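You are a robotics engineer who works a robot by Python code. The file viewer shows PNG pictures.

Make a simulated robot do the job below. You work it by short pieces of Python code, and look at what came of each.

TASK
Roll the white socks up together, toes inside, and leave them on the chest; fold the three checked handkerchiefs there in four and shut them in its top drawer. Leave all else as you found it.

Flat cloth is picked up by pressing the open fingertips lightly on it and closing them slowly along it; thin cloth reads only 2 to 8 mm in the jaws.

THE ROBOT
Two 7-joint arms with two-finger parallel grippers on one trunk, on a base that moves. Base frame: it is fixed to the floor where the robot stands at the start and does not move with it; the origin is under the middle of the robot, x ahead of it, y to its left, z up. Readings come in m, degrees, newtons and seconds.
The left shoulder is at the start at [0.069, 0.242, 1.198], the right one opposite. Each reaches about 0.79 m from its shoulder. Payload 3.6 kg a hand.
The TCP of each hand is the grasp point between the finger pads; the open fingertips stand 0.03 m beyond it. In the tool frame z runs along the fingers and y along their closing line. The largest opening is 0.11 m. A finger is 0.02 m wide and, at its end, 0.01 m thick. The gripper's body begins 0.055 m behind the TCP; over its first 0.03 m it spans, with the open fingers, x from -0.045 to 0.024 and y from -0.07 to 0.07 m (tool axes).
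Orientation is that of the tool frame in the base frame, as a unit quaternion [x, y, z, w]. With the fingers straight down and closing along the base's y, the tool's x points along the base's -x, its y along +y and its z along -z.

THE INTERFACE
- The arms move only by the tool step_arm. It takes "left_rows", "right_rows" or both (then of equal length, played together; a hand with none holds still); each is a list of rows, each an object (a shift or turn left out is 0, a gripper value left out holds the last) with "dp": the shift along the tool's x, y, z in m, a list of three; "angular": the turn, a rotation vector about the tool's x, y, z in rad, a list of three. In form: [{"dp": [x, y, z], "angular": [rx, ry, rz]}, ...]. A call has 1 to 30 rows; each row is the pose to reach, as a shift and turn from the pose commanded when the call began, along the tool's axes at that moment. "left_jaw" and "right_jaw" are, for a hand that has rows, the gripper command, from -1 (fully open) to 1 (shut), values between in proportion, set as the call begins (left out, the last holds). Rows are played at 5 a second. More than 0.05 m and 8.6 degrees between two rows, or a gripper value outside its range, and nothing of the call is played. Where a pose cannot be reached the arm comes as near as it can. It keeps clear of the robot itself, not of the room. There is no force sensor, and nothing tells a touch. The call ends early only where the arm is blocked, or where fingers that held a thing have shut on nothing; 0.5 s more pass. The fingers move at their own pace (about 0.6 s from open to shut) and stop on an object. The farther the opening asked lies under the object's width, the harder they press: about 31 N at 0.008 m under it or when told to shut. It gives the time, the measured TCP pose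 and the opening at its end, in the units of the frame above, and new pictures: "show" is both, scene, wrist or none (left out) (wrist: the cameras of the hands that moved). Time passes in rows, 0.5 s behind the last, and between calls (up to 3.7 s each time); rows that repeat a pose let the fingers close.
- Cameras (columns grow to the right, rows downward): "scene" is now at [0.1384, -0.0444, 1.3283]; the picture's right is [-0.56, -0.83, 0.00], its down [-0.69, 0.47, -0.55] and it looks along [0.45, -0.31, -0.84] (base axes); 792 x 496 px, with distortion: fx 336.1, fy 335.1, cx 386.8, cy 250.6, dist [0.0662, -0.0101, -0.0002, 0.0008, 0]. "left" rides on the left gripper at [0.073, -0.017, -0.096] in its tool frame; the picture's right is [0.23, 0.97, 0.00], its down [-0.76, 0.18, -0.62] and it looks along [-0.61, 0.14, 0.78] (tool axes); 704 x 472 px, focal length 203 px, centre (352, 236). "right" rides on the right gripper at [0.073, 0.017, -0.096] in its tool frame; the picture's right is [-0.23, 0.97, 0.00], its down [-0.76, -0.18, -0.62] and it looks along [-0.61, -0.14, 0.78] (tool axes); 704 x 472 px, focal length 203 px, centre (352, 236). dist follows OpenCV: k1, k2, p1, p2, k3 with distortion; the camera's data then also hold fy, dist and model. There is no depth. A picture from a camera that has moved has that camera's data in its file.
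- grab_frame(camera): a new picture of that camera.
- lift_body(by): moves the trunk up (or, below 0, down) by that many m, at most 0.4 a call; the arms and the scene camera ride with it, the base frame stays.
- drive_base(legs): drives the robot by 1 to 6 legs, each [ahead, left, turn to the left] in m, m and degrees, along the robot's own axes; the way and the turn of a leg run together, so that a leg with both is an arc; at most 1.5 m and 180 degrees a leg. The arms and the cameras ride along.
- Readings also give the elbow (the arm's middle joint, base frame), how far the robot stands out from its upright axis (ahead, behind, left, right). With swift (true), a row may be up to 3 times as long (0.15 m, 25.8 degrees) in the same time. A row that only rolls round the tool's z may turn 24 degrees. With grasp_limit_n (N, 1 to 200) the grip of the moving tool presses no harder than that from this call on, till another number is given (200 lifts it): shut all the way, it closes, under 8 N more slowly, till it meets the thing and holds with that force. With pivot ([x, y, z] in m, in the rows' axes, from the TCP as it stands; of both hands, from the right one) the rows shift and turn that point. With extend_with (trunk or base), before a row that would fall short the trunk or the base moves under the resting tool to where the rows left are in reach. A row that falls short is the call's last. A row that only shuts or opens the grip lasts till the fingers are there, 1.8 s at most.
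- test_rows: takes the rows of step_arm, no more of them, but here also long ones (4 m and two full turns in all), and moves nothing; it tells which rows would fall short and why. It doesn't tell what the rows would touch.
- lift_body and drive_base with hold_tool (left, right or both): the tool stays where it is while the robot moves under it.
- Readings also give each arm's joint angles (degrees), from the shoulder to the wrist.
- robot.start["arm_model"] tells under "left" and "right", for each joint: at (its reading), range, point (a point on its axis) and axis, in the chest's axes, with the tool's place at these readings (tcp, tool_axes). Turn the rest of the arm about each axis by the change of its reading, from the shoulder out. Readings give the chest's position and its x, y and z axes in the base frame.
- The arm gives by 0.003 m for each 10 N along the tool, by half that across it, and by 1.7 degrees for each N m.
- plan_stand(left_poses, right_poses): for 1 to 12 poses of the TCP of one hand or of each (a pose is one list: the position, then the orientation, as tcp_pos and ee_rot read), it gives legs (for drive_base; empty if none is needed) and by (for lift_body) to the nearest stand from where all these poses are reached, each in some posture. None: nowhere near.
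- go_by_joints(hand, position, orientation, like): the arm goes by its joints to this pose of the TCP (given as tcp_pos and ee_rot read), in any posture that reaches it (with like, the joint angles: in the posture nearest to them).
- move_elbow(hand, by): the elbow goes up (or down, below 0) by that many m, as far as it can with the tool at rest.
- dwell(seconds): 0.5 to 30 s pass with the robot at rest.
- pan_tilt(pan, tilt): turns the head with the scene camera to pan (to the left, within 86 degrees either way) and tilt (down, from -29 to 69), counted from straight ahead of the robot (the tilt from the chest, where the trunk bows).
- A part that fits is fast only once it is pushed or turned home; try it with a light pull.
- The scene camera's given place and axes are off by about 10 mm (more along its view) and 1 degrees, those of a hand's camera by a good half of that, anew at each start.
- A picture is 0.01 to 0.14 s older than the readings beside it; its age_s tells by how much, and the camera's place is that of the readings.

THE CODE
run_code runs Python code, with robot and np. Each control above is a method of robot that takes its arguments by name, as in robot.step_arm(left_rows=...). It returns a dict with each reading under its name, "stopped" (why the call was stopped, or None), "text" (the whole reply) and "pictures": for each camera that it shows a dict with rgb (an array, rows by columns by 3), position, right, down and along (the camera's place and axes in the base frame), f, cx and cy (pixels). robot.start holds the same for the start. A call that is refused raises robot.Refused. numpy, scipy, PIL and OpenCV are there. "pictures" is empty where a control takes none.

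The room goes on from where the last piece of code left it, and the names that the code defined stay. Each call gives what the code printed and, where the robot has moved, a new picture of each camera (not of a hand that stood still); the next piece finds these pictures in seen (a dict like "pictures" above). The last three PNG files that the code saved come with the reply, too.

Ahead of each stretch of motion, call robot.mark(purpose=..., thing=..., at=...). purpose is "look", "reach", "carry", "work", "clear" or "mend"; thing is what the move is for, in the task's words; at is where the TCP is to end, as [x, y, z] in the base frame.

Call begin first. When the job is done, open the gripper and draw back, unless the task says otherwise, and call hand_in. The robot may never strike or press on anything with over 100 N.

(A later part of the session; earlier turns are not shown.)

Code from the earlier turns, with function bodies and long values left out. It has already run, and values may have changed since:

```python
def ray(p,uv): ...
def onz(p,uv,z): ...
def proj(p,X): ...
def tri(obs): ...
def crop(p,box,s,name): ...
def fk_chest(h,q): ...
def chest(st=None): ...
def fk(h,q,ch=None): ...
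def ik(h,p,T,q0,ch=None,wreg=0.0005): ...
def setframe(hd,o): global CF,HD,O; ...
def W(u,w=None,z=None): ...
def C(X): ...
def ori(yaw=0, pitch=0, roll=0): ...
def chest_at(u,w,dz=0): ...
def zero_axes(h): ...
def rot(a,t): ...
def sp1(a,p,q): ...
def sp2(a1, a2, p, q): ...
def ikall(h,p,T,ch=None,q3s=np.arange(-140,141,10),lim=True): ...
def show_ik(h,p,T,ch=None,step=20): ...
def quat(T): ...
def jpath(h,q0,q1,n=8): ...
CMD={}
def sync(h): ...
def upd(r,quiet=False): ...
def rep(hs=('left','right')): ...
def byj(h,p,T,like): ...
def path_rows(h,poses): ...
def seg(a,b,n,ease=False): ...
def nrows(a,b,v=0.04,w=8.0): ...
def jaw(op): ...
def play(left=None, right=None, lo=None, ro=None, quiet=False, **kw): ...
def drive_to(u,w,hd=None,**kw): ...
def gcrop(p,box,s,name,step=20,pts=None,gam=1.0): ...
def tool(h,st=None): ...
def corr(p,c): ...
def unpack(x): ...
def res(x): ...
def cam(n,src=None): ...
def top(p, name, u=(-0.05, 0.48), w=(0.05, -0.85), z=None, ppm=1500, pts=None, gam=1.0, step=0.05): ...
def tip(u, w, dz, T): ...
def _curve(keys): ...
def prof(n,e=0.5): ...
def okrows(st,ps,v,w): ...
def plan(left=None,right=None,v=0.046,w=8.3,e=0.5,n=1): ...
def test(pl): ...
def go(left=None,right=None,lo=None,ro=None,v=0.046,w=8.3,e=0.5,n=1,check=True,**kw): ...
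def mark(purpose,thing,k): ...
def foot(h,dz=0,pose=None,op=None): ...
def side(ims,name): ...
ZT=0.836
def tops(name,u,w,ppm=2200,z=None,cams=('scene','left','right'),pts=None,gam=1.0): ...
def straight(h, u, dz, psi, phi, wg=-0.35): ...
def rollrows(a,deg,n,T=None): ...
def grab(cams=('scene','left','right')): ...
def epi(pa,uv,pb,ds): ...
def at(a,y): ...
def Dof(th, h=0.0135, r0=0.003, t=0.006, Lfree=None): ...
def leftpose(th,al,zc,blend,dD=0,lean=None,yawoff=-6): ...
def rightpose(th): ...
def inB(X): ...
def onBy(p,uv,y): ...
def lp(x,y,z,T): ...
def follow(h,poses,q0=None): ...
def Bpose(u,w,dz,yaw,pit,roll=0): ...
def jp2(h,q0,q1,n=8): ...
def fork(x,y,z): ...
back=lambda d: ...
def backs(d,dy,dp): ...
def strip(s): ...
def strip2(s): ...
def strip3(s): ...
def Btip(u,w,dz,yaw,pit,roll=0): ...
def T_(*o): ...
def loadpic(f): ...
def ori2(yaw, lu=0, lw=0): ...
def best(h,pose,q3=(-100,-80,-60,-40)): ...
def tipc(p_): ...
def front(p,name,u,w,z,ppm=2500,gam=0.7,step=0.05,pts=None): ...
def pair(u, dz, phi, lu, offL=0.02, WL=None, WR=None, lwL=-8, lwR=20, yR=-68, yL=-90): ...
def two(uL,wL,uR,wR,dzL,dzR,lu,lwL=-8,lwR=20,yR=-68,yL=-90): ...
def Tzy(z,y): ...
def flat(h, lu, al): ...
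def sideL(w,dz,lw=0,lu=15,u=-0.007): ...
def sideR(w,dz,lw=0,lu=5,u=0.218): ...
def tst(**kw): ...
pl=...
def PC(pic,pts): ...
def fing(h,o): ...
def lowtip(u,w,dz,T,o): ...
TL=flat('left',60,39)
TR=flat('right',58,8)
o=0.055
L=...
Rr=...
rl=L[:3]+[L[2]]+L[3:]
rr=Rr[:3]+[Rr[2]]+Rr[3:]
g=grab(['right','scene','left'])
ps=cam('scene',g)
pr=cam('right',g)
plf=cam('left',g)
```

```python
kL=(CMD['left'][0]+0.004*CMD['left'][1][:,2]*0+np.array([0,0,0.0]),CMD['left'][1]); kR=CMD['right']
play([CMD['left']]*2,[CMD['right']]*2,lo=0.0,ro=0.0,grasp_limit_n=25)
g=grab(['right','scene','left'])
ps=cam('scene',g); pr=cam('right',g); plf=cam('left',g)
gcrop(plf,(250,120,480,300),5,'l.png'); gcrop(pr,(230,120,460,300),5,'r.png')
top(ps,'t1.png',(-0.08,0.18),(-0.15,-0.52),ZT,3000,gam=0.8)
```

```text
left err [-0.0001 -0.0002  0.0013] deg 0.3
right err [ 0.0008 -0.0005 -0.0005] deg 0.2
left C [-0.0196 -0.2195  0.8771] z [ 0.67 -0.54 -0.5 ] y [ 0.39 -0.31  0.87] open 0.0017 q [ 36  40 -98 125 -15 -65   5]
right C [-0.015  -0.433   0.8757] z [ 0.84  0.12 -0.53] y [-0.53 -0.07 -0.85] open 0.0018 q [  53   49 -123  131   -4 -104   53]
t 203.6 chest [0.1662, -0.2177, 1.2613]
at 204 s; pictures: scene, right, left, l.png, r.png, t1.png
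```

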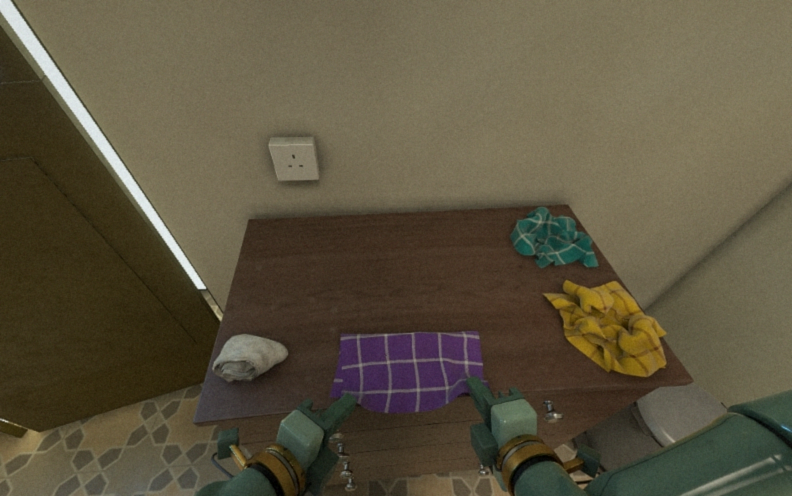

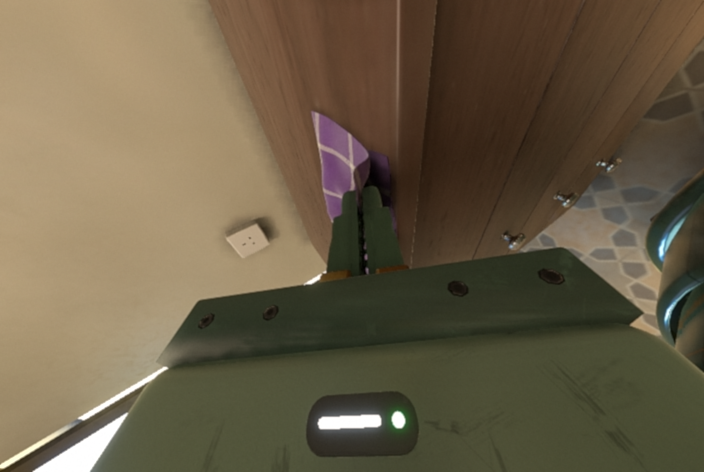

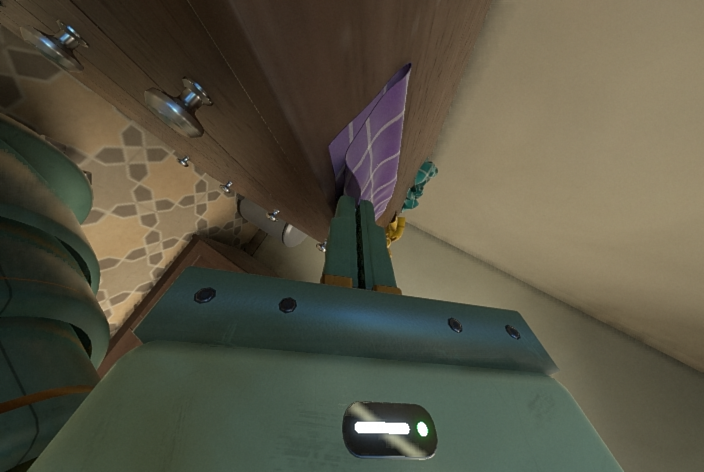

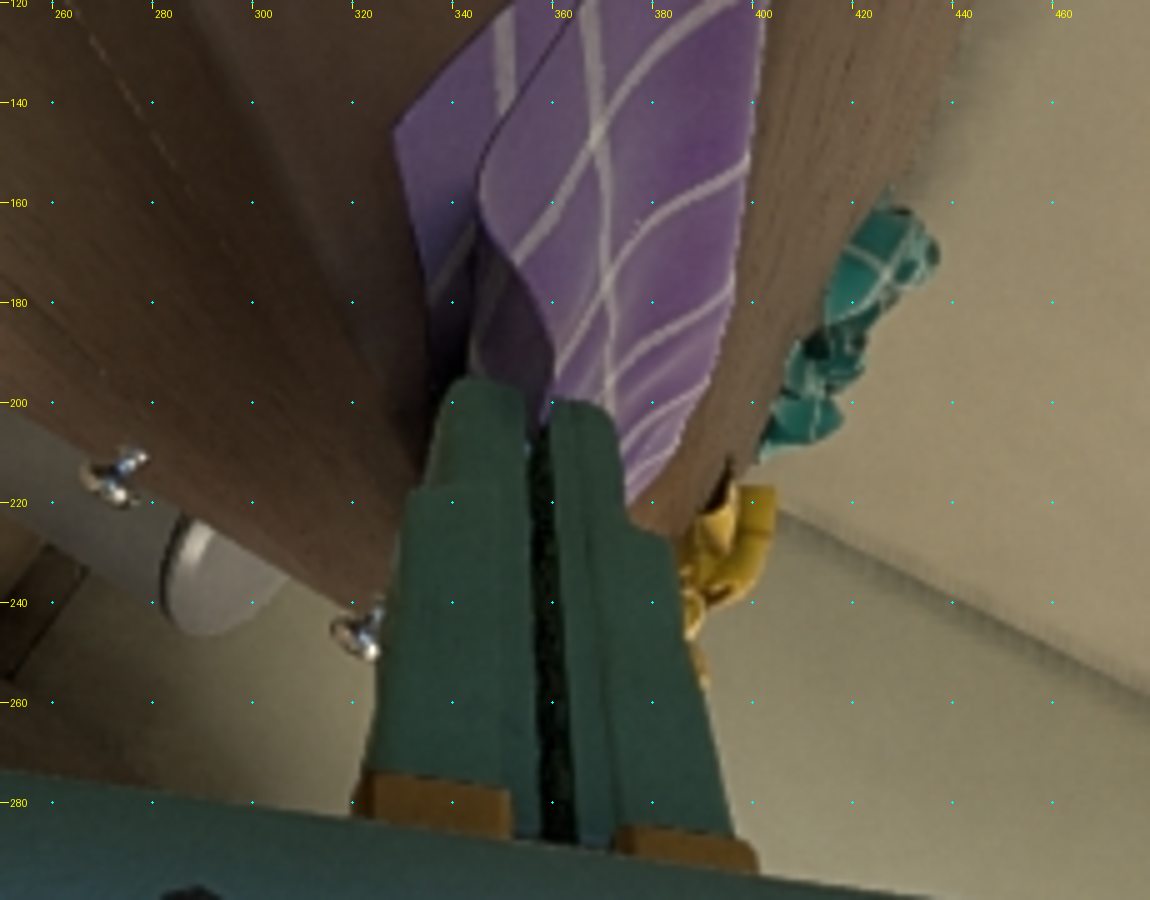

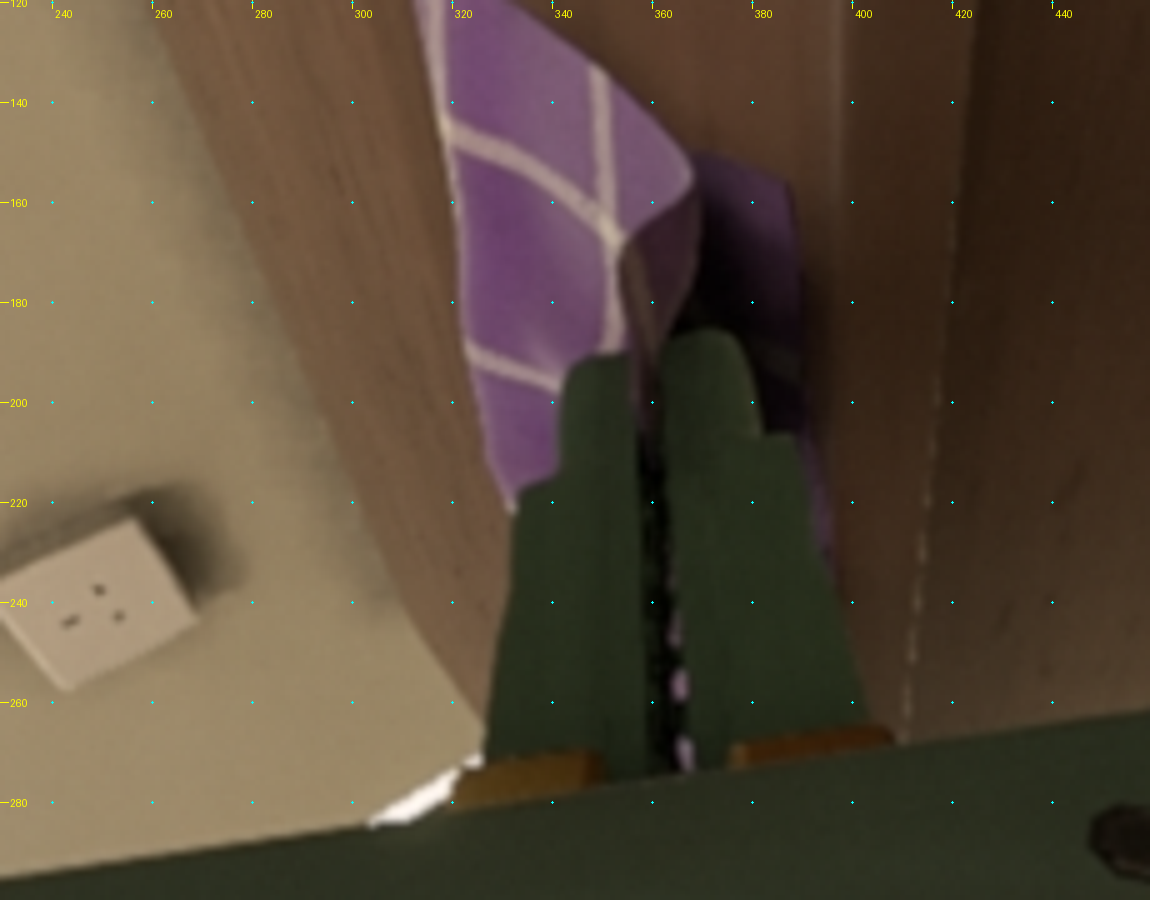

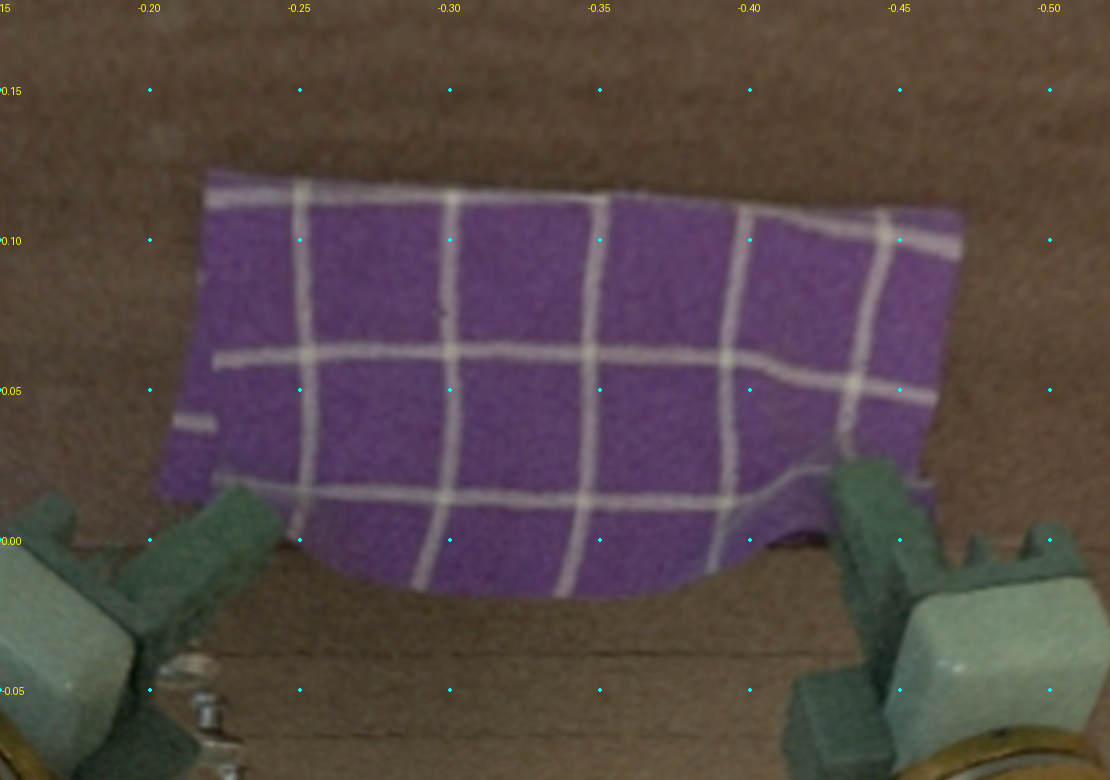

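```python
def tips(k): return C(k[0]+0.03*k[1][:,2])-np.array([0,0,ZT])
def turnpair(uc,wc,dz,ang,sep,luL=8,luR=6,inL=10,lw=0):
    # ang: 0 = side by side, 90 = left near, right far
    a=np.radians(ang); e=np.array([np.sin(a),-np.cos(a)])  # left -> right
    c=np.array([uc,wc]); l=c-e*sep/2; r=c+e*sep/2
    return (tip(l[0],l[1],dz,ori2(-90+ang,luL+inL*e[0],lw+inL*e[1])), tip(r[0],r[1],dz,ori2(90+ang,luR,lw)))
ks=[(tip(0.035,-0.228,0.09,flat('left',32,32)),tip(0.045,-0.432,0.09,flat('right',32,8))),
    turnpair(0.085,-0.31,0.19,15,0.206,14,14,14),turnpair(0.10,-0.275,0.265,45,0.208,6,8,10),turnpair(0.103,-0.24,0.28,72,0.208,2,7,9),turnpair(0.103,-0.22,0.28,90,0.21,0,7,9)]
pl=plan(left=[k[0] for k in ks],right=[k[1] for k in ks],v=0.035); print(len(pl['left']),test(pl))
print([round(np.linalg.norm(tips(a)-tips(b)),3) for a,b in zip(pl['left'],pl['right'])])
```

```text
25 every row is in reach
[np.float64(0.195), np.float64(0.198), np.float64(0.2), np.float64(0.202), np.float64(0.204), np.float64(0.205), np.float64(0.205), np.float64(0.203), np.float64(0.203), np.float64(0.204), np.float64(0.204), np.float64(0.202), np.float64(0.2), np.float64(0.199), np.float64(0.2), np.float64(0.203), np.float64(0.203), np.float64(0.203), np.float64(0.204), np.float64(0.206), np.float64(0.207), np.float64(0.208), np.float64(0.209), np.float64(0.209), np.float64(0.21)]
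at 204 s; pictures: scene
```

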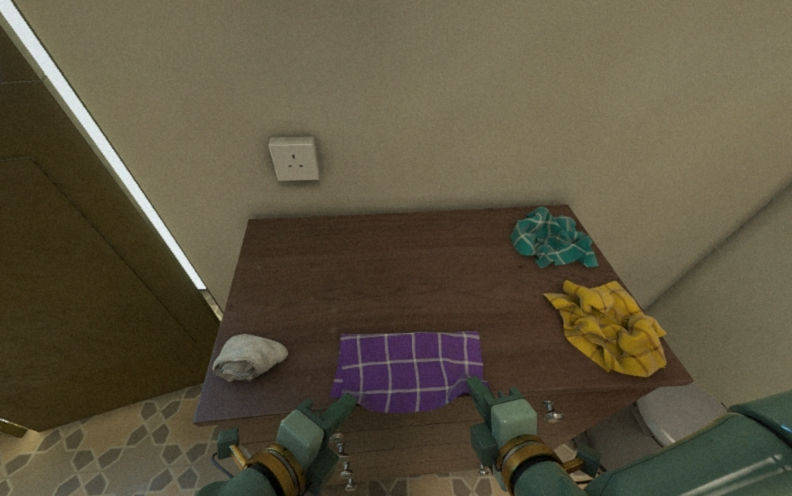

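```python
mark('work','purple handkerchief',ks[-1][1])
play(pl['left'],pl['right'])
g=grab(['right','scene','left'])
ps=cam('scene',g); pr=cam('right',g); plf=cam('left',g)
gcrop(ps,(200,150,560,496),3,'s.png',gam=0.8)
```

```text
left err [ 0.0003 -0.0006  0.0013] deg 0.1
right err [ 0.0005 -0.0002 -0.0007] deg 0.2
left C [-0.0064 -0.2206  1.1469] z [ 0.16  0.   -0.99] y [-0.  1.  0.] open 0.0017 q [ 108   19  -87  126  133 -112  144]
right C [ 0.2048 -0.2202  1.1451] z [ 0.12  0.   -0.99] y [-0. -1. -0.] open 0.0018 q [ 102    1  -86   66  126 -115  -77]
t 209.1 chest [0.1664, -0.2173, 1.2628]
at 209 s; pictures: scene, right, left, s.png
```

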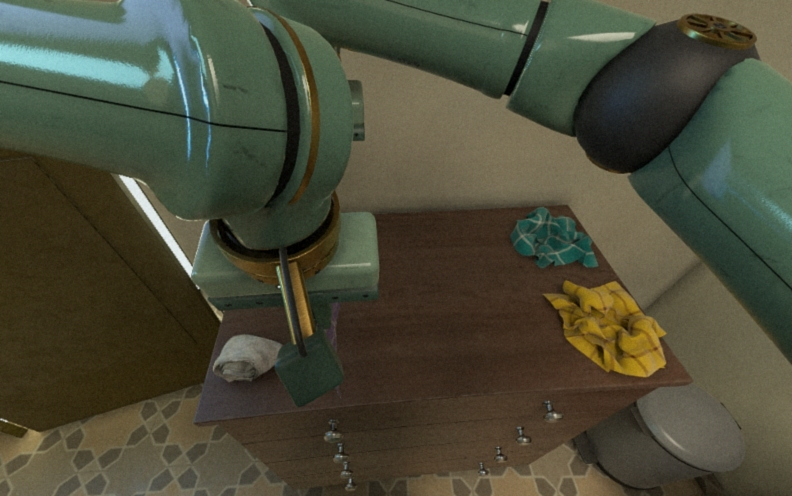

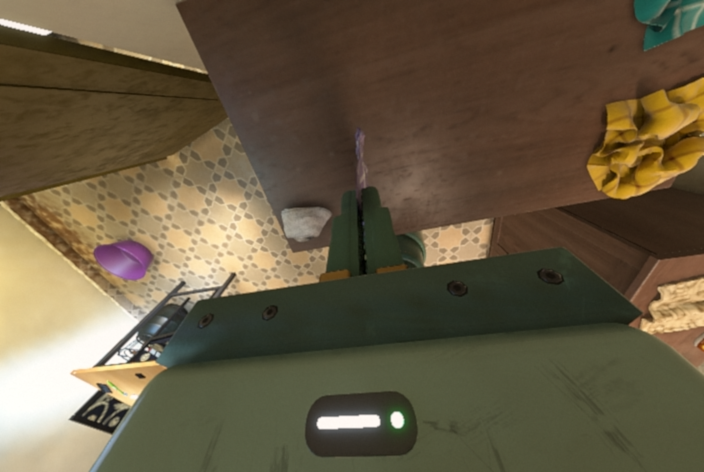

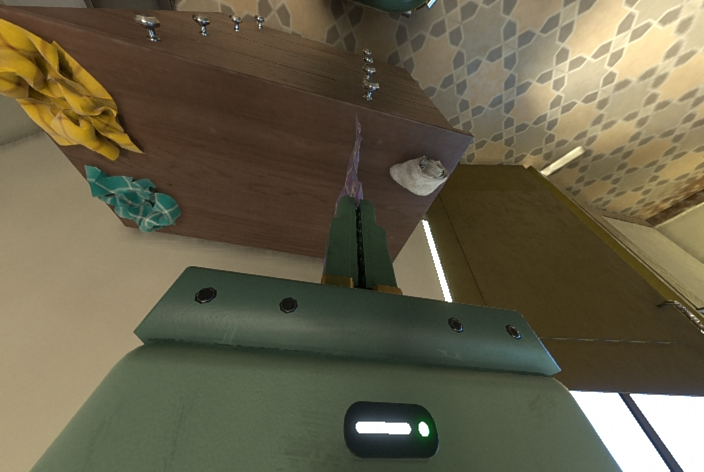

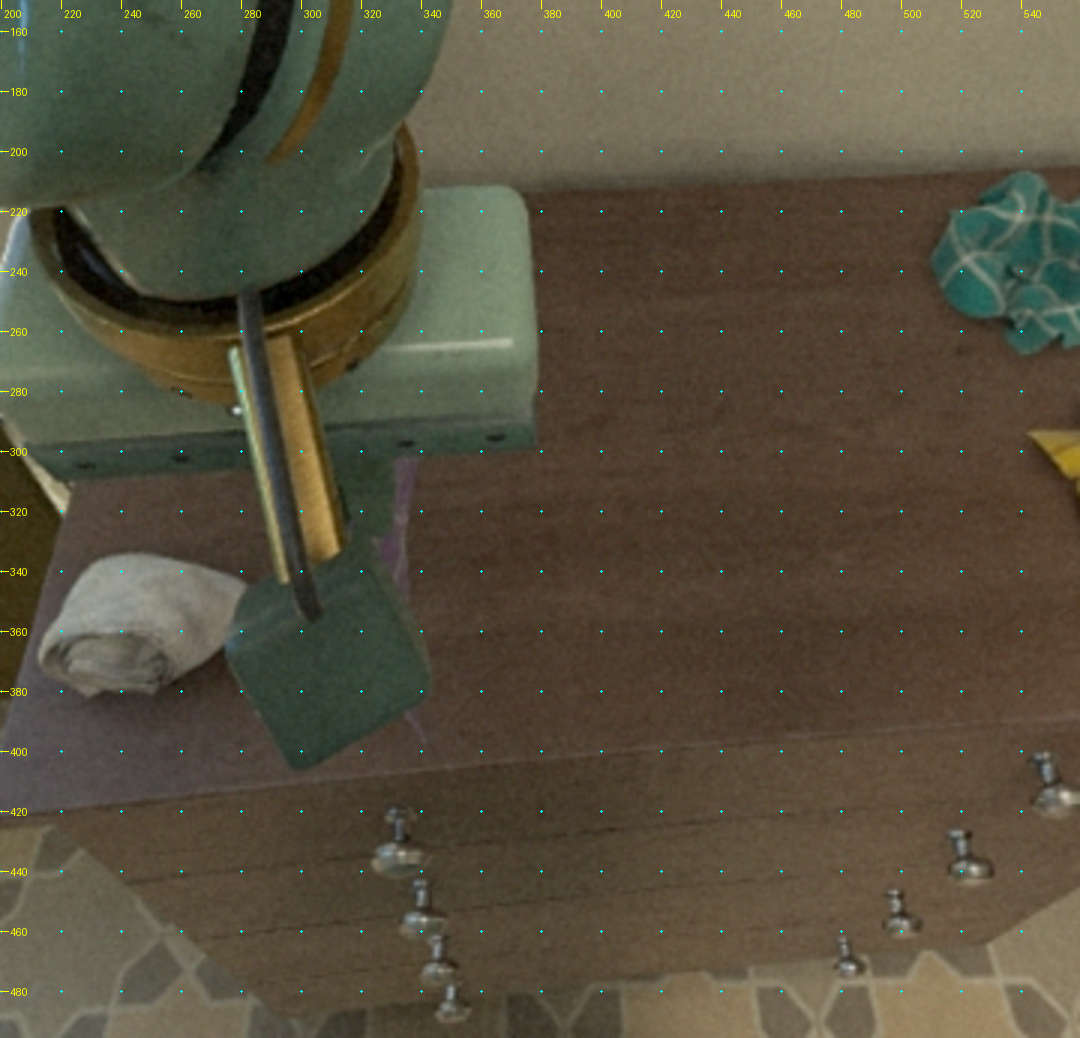

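```python
print(T_((ps,(341,397)),(plf,(357,116))))
def onw(pic,uv,w_):
    o=C(pic['position']); d=C(pic['position']+np.ravel(ray(pic,uv)))-o
    return o+d*(w_-o[1])/d[1]-np.array([0,0,ZT])
def ondz(pic,uv,dz):
    o=C(pic['position']); d=C(pic['position']+np.ravel(ray(pic,uv)))-o
    return o+d*(ZT+dz-o[2])/d[2]-np.array([0,0,ZT])
print(ondz(plf,(357,116),0.035),ondz(ps,(341,397),0.035),ondz(pr,(360,130),0.035))
gcrop(plf,(300,90,420,230),7,'l.png',gam=0.7); gcrop(pr,(300,100,420,240),7,'r.png',gam=0.7)
```

```text
C [ 0.0776 -0.2073  0.6483] [[0.9, -0.8], [0.8, -0.4]]
[ 0.0776 -0.2073  0.6483]
[ 0.0126 -0.2201  0.035 ] [ 0.0006 -0.2225  0.035 ] [ 0.2352 -0.2254  0.035 ]
at 209 s; pictures: l.png, r.png
```

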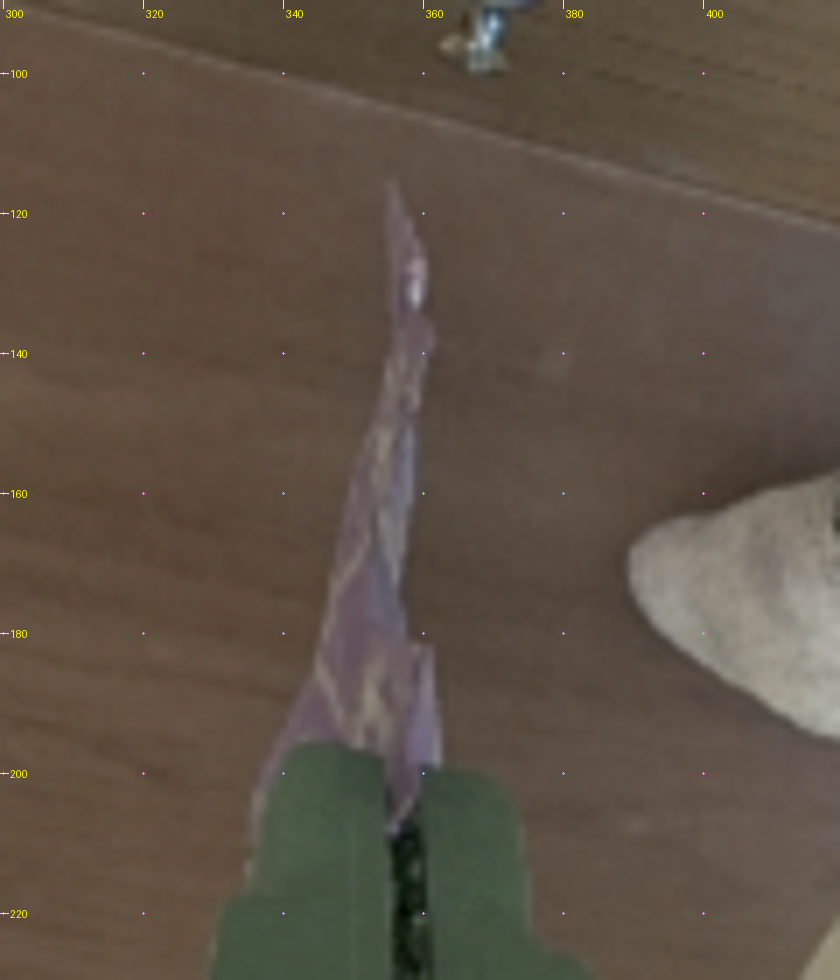

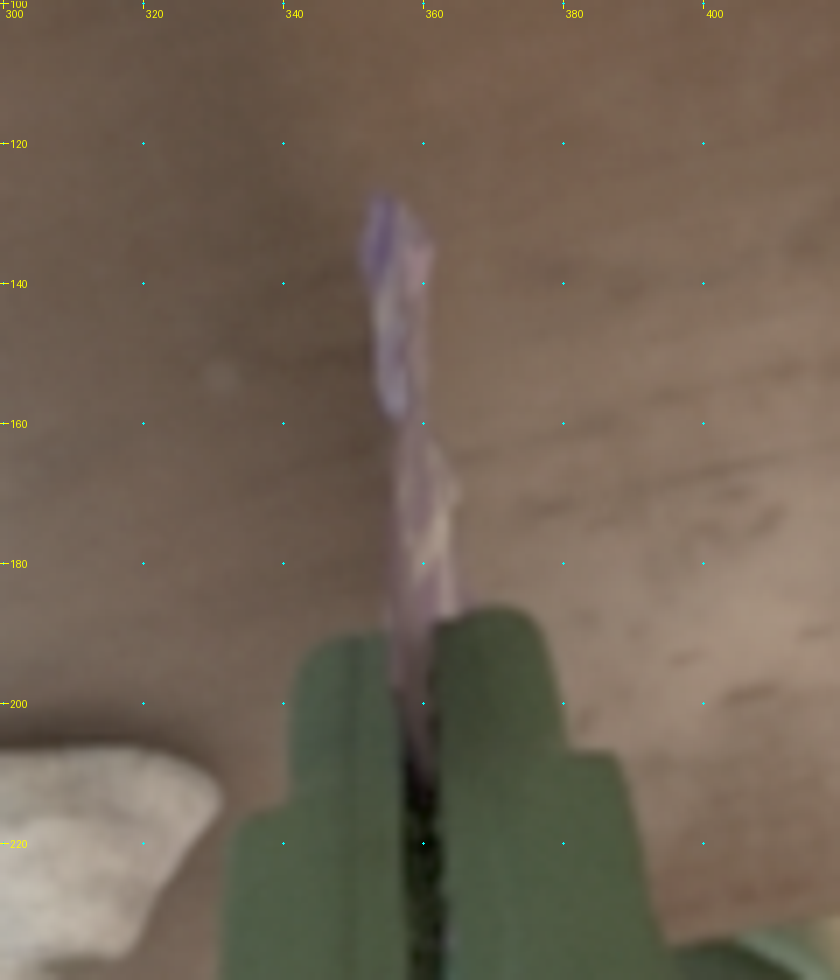

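```python
def sp(w_,dz,lw,uL=-0.020,sep=0.21,luL=4,luR=7,dwR=0,dzR=0):
    return tip(uL,w_,dz,ori2(0,luL,lw)),tip(uL+sep,w_+dwR,dz+dzR,ori2(180,luR,lw))
ks=[sp(-0.245,0.258,-5,uL=-0.015),sp(-0.29,0.222,-12),sp(-0.36,0.170,-20),sp(-0.435,0.125,-27),sp(-0.485,0.100,-30)]
ks2=[sp(-0.43,0.085,-30),sp(-0.375,0.05,-31),sp(-0.335,0.022,-32)]
pl=plan(left=[k[0] for k in ks+ks2],right=[k[1] for k in ks+ks2],v=0.03); print(len(pl['left']),test(pl))
pl=plan(left=[k[0] for k in ks],right=[k[1] for k in ks],v=0.025); t=test(pl); print(len(pl['left']),t)
if t.startswith('every'):
    mark('work','purple handkerchief',ks[-1][1])
    play(pl['left'],pl['right'])
    g=grab(['right','scene','left'])
    ps=cam('scene',g); pr=cam('right',g); plf=cam('left',g)
    top(ps,'t1.png',(-0.08,0.30),(-0.20,-0.56),ZT,2500,gam=0.8)
    top(plf,'t2.png',(-0.08,0.30),(-0.20,-0.56),ZT,2500,gam=0.8)
    top(pr,'t3.png',(-0.08,0.30),(-0.20,-0.56),ZT,2500,gam=0.8)
```

```text
25 every row is in reach
16 every row is in reach
left err [ 0.0002 -0.0006  0.0013] deg 0.3
right err [ 0.0006 -0.0005 -0.0004] deg 0.3
left C [-0.0216 -0.4706  0.9632] z [ 0.06 -0.5  -0.87] y [ 0.03  0.87 -0.5 ] open 0.0017 q [ 65  -9 -89  93  75 -81 123]
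right C [ 0.1875 -0.4705  0.9614] z [ 0.11 -0.5  -0.86] y [-0.06 -0.87  0.49] open 0.0018 q [  89   26 -106   88  106 -118  -73]
t 214.8 chest [0.1667, -0.2178, 1.2602]
at 215 s; pictures: scene, right, left, t1.png, t2.png, t3.png
```

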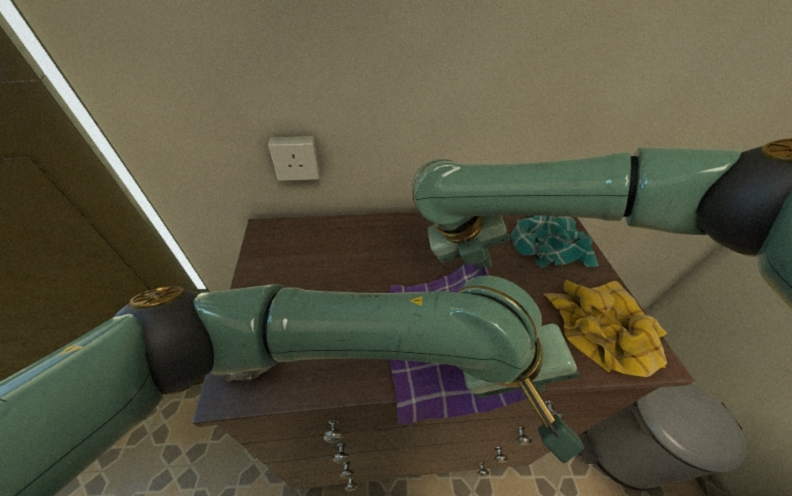

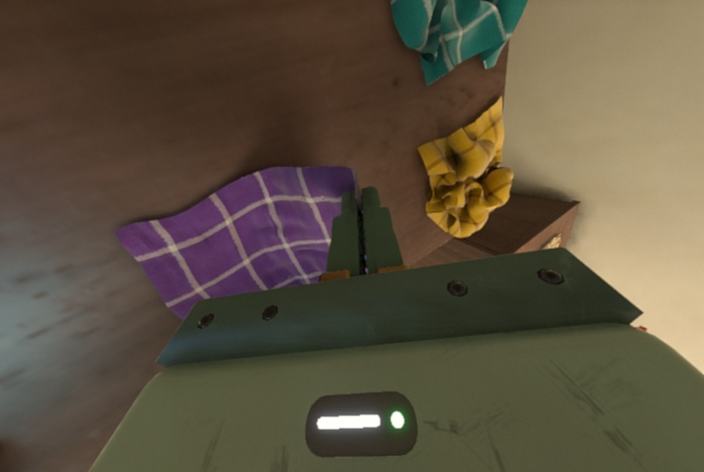

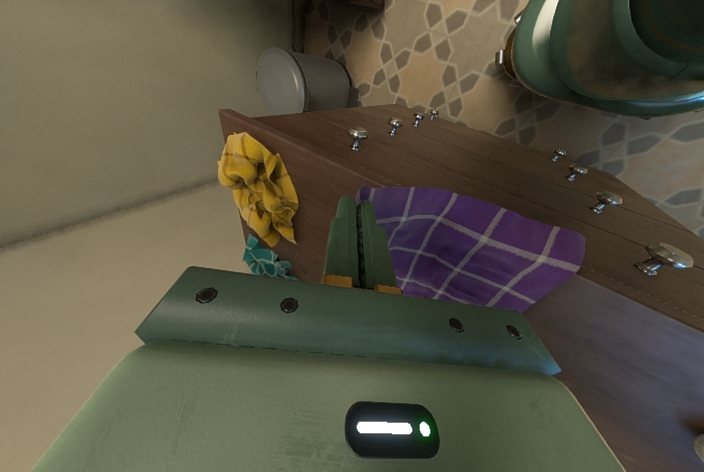

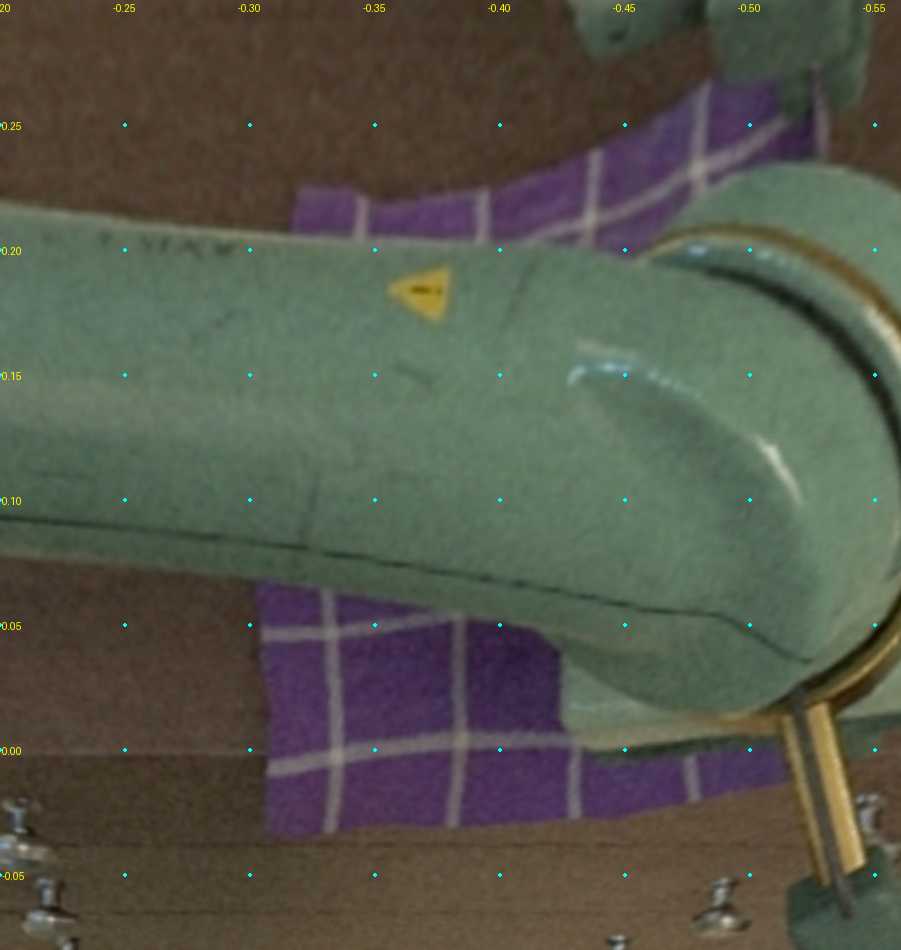

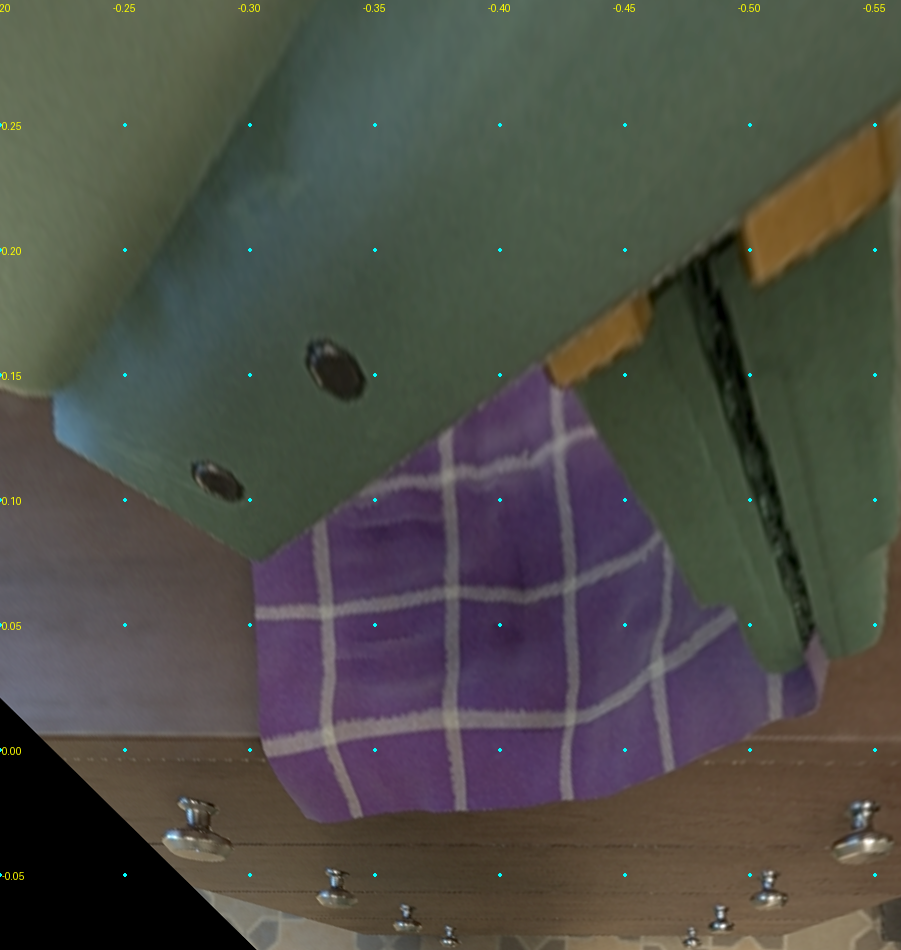

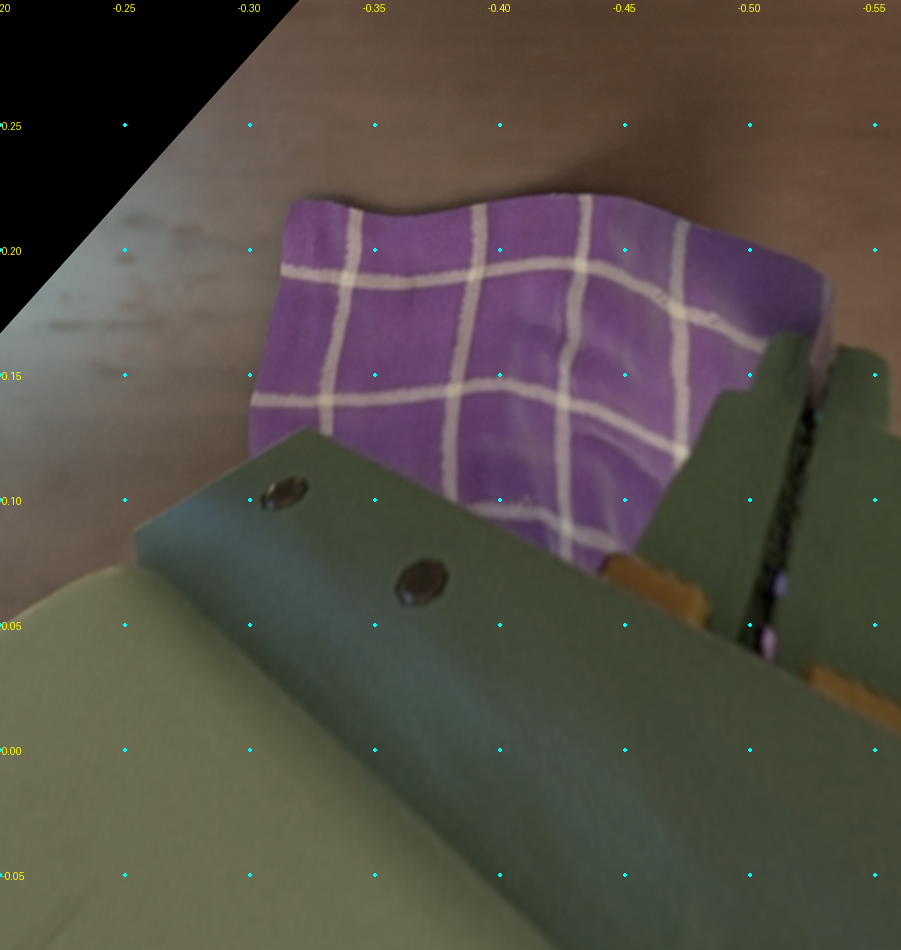

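```python
kw=dict(sep=0.214,uL=-0.020)
ks=[sp(-0.44,0.088,-30,dwR=-0.004,**kw),sp(-0.385,0.063,-33,dwR=-0.007,**kw),sp(-0.350,0.038,-35,dwR=-0.009,**kw),sp(-0.333,0.023,-36,dwR=-0.009,**kw)]
pl=plan(left=[k[0] for k in ks],right=[k[1] for k in ks],v=0.022); t=test(pl); print(len(pl['left']),t)
if t.startswith('every'):
    mark('work','purple handkerchief',ks[-1][1])
    play(pl['left'],pl['right'])
    g=grab(['right','scene','left'])
    ps=cam('scene',g); pr=cam('right',g); plf=cam('left',g)
    top(ps,'t1.png',(-0.08,0.30),(-0.20,-0.56),ZT,2500,gam=0.8)
    top(plf,'t2.png',(-0.08,0.15),(-0.24,-0.50),ZT,3500,gam=0.8)
    top(pr,'t3.png',(0.05,0.28),(-0.24,-0.50),ZT,3500,gam=0.8)
```

```text
10 every row is in reach
left err [0.0001 0.0002 0.0017] deg 0.3
right err [ 0.0004 -0.0003 -0.0003] deg 0.2
left C [-0.0216 -0.3151  0.8849] z [ 0.06 -0.58 -0.81] y [ 0.04  0.81 -0.58] open 0.0017 q [ 53  23 -91 113  60 -63 108]
right C [ 0.1914 -0.3247  0.8828] z [ 0.1  -0.59 -0.8 ] y [-0.07 -0.81  0.58] open 0.0018 q [  77   -7 -108   49  103 -118  -75]
t 217.7 chest [0.1667, -0.2177, 1.2602]
at 218 s; pictures: scene, right, left, t1.png, t2.png, t3.png
```

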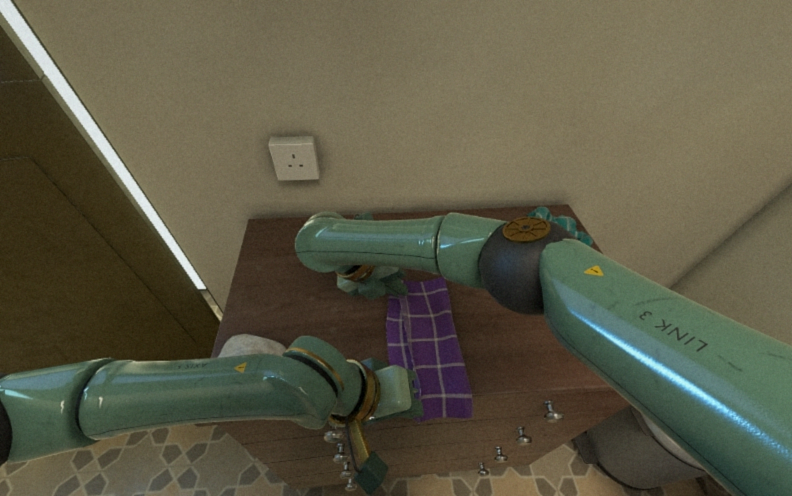

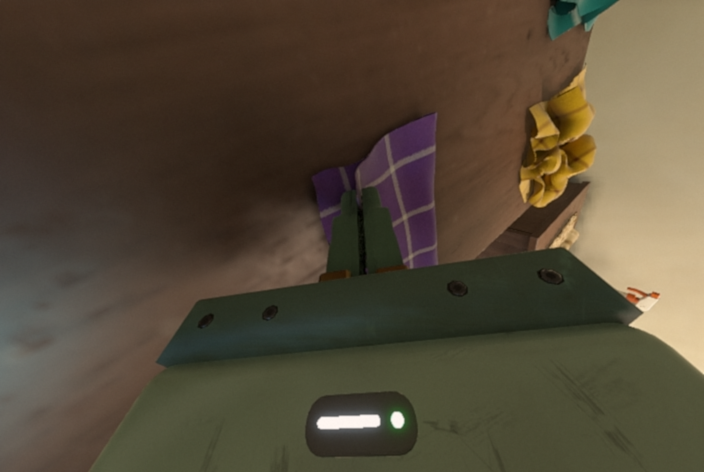

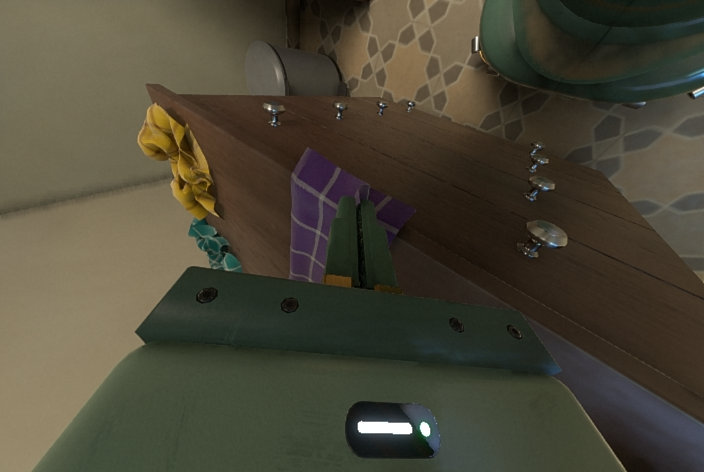

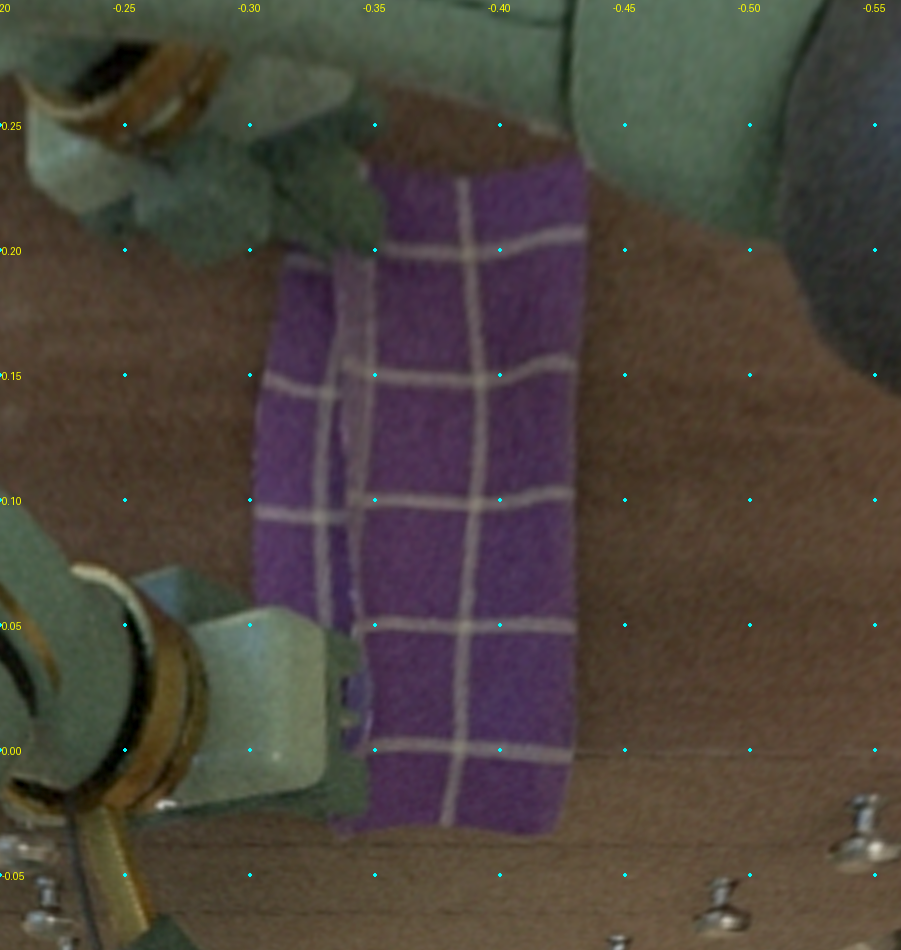

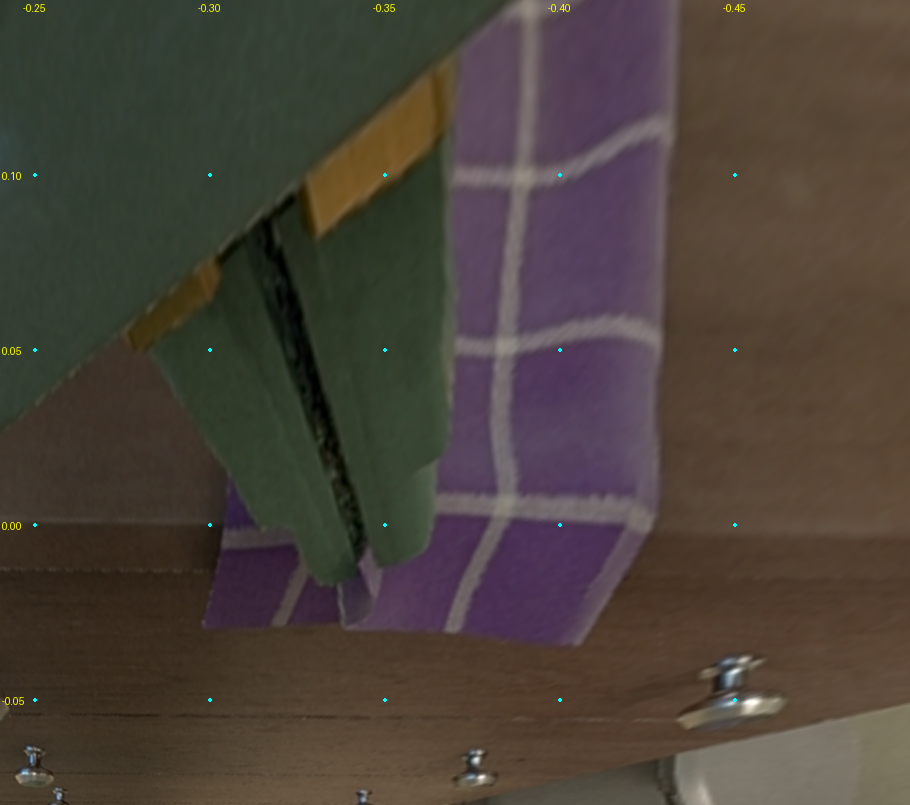

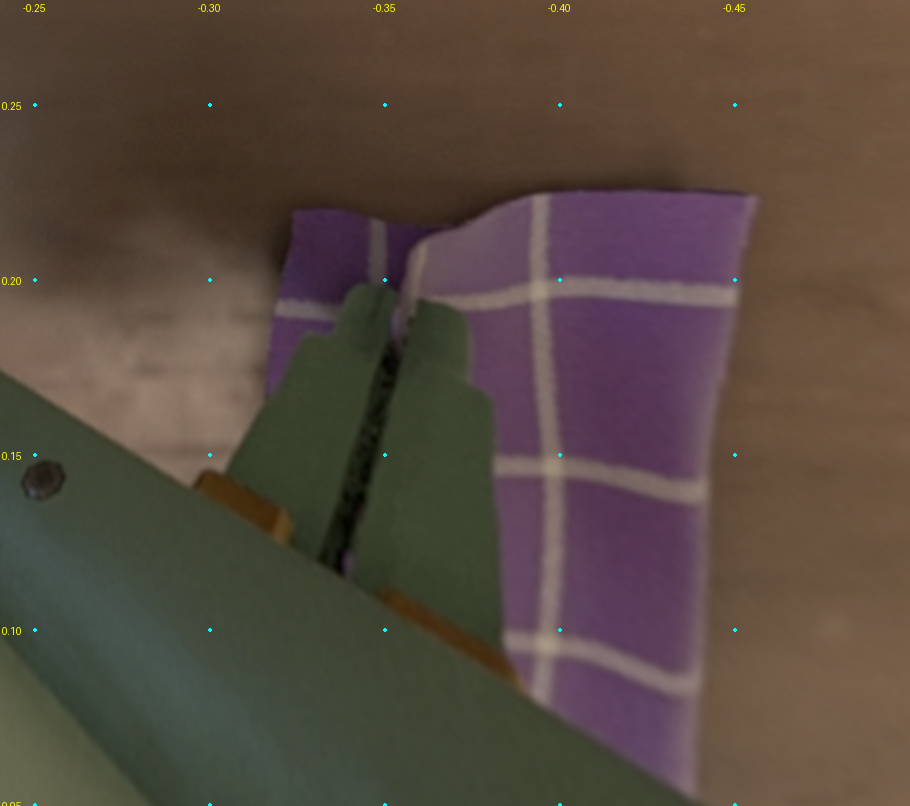

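```python
k0=sp(-0.331,0.023,-36,dwR=-0.009,**kw)
k1=sp(-0.305,0.027,-33,dwR=-0.012,**kw)
k2=(tip(-0.02,-0.275,0.07,ori2(-15,8,-28)),tip(0.17,-0.32,0.085,ori2(165,10,-15)))
mark('clear','purple handkerchief',k2[1])
pl=plan(left=[k0[0],k1[0],k2[0]],right=[k0[1],k1[1],k2[1]],v=0.018)
rl=[k0[0]]*2+pl['left']; rr=[k0[1]]*2+pl['right']
t=test({'left':rl,'right':rr}); print(len(rl),t)
if t.startswith('every'):
    play(rl,rr,lo=0.018,ro=0.018)
    g=grab(['right','scene','left'])
    ps=cam('scene',g); pr=cam('right',g); plf=cam('left',g)
    top(ps,'t1.png',(-0.08,0.30),(-0.20,-0.56),ZT,2500,gam=0.8)
    top(plf,'t2.png',(-0.08,0.15),(-0.24,-0.50),ZT,3500,gam=0.8)
    top(pr,'t3.png',(0.05,0.28),(-0.24,-0.50),ZT,3500,gam=0.8)
```

```text
9 every row is in reach
left err [ 0.     -0.0004  0.0017] deg 0.3
right err [ 0.0009 -0.0002  0.0004] deg 0.2
left C [-0.0237 -0.2613  0.9339] z [ 0.12 -0.47 -0.88] y [ 0.32  0.85 -0.41] open 0.0176 q [ 64  29 -94 127  66 -77 106]
right C [ 0.1658 -0.3125  0.9499] z [ 0.17 -0.26 -0.95] y [-0.3  -0.93  0.2 ] open 0.0178 q [  86   11 -102   85  103 -106  -53]
t 220.1 chest [0.1669, -0.2177, 1.2604]
at 220 s; pictures: scene, right, left, t1.png, t2.png, t3.png
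```

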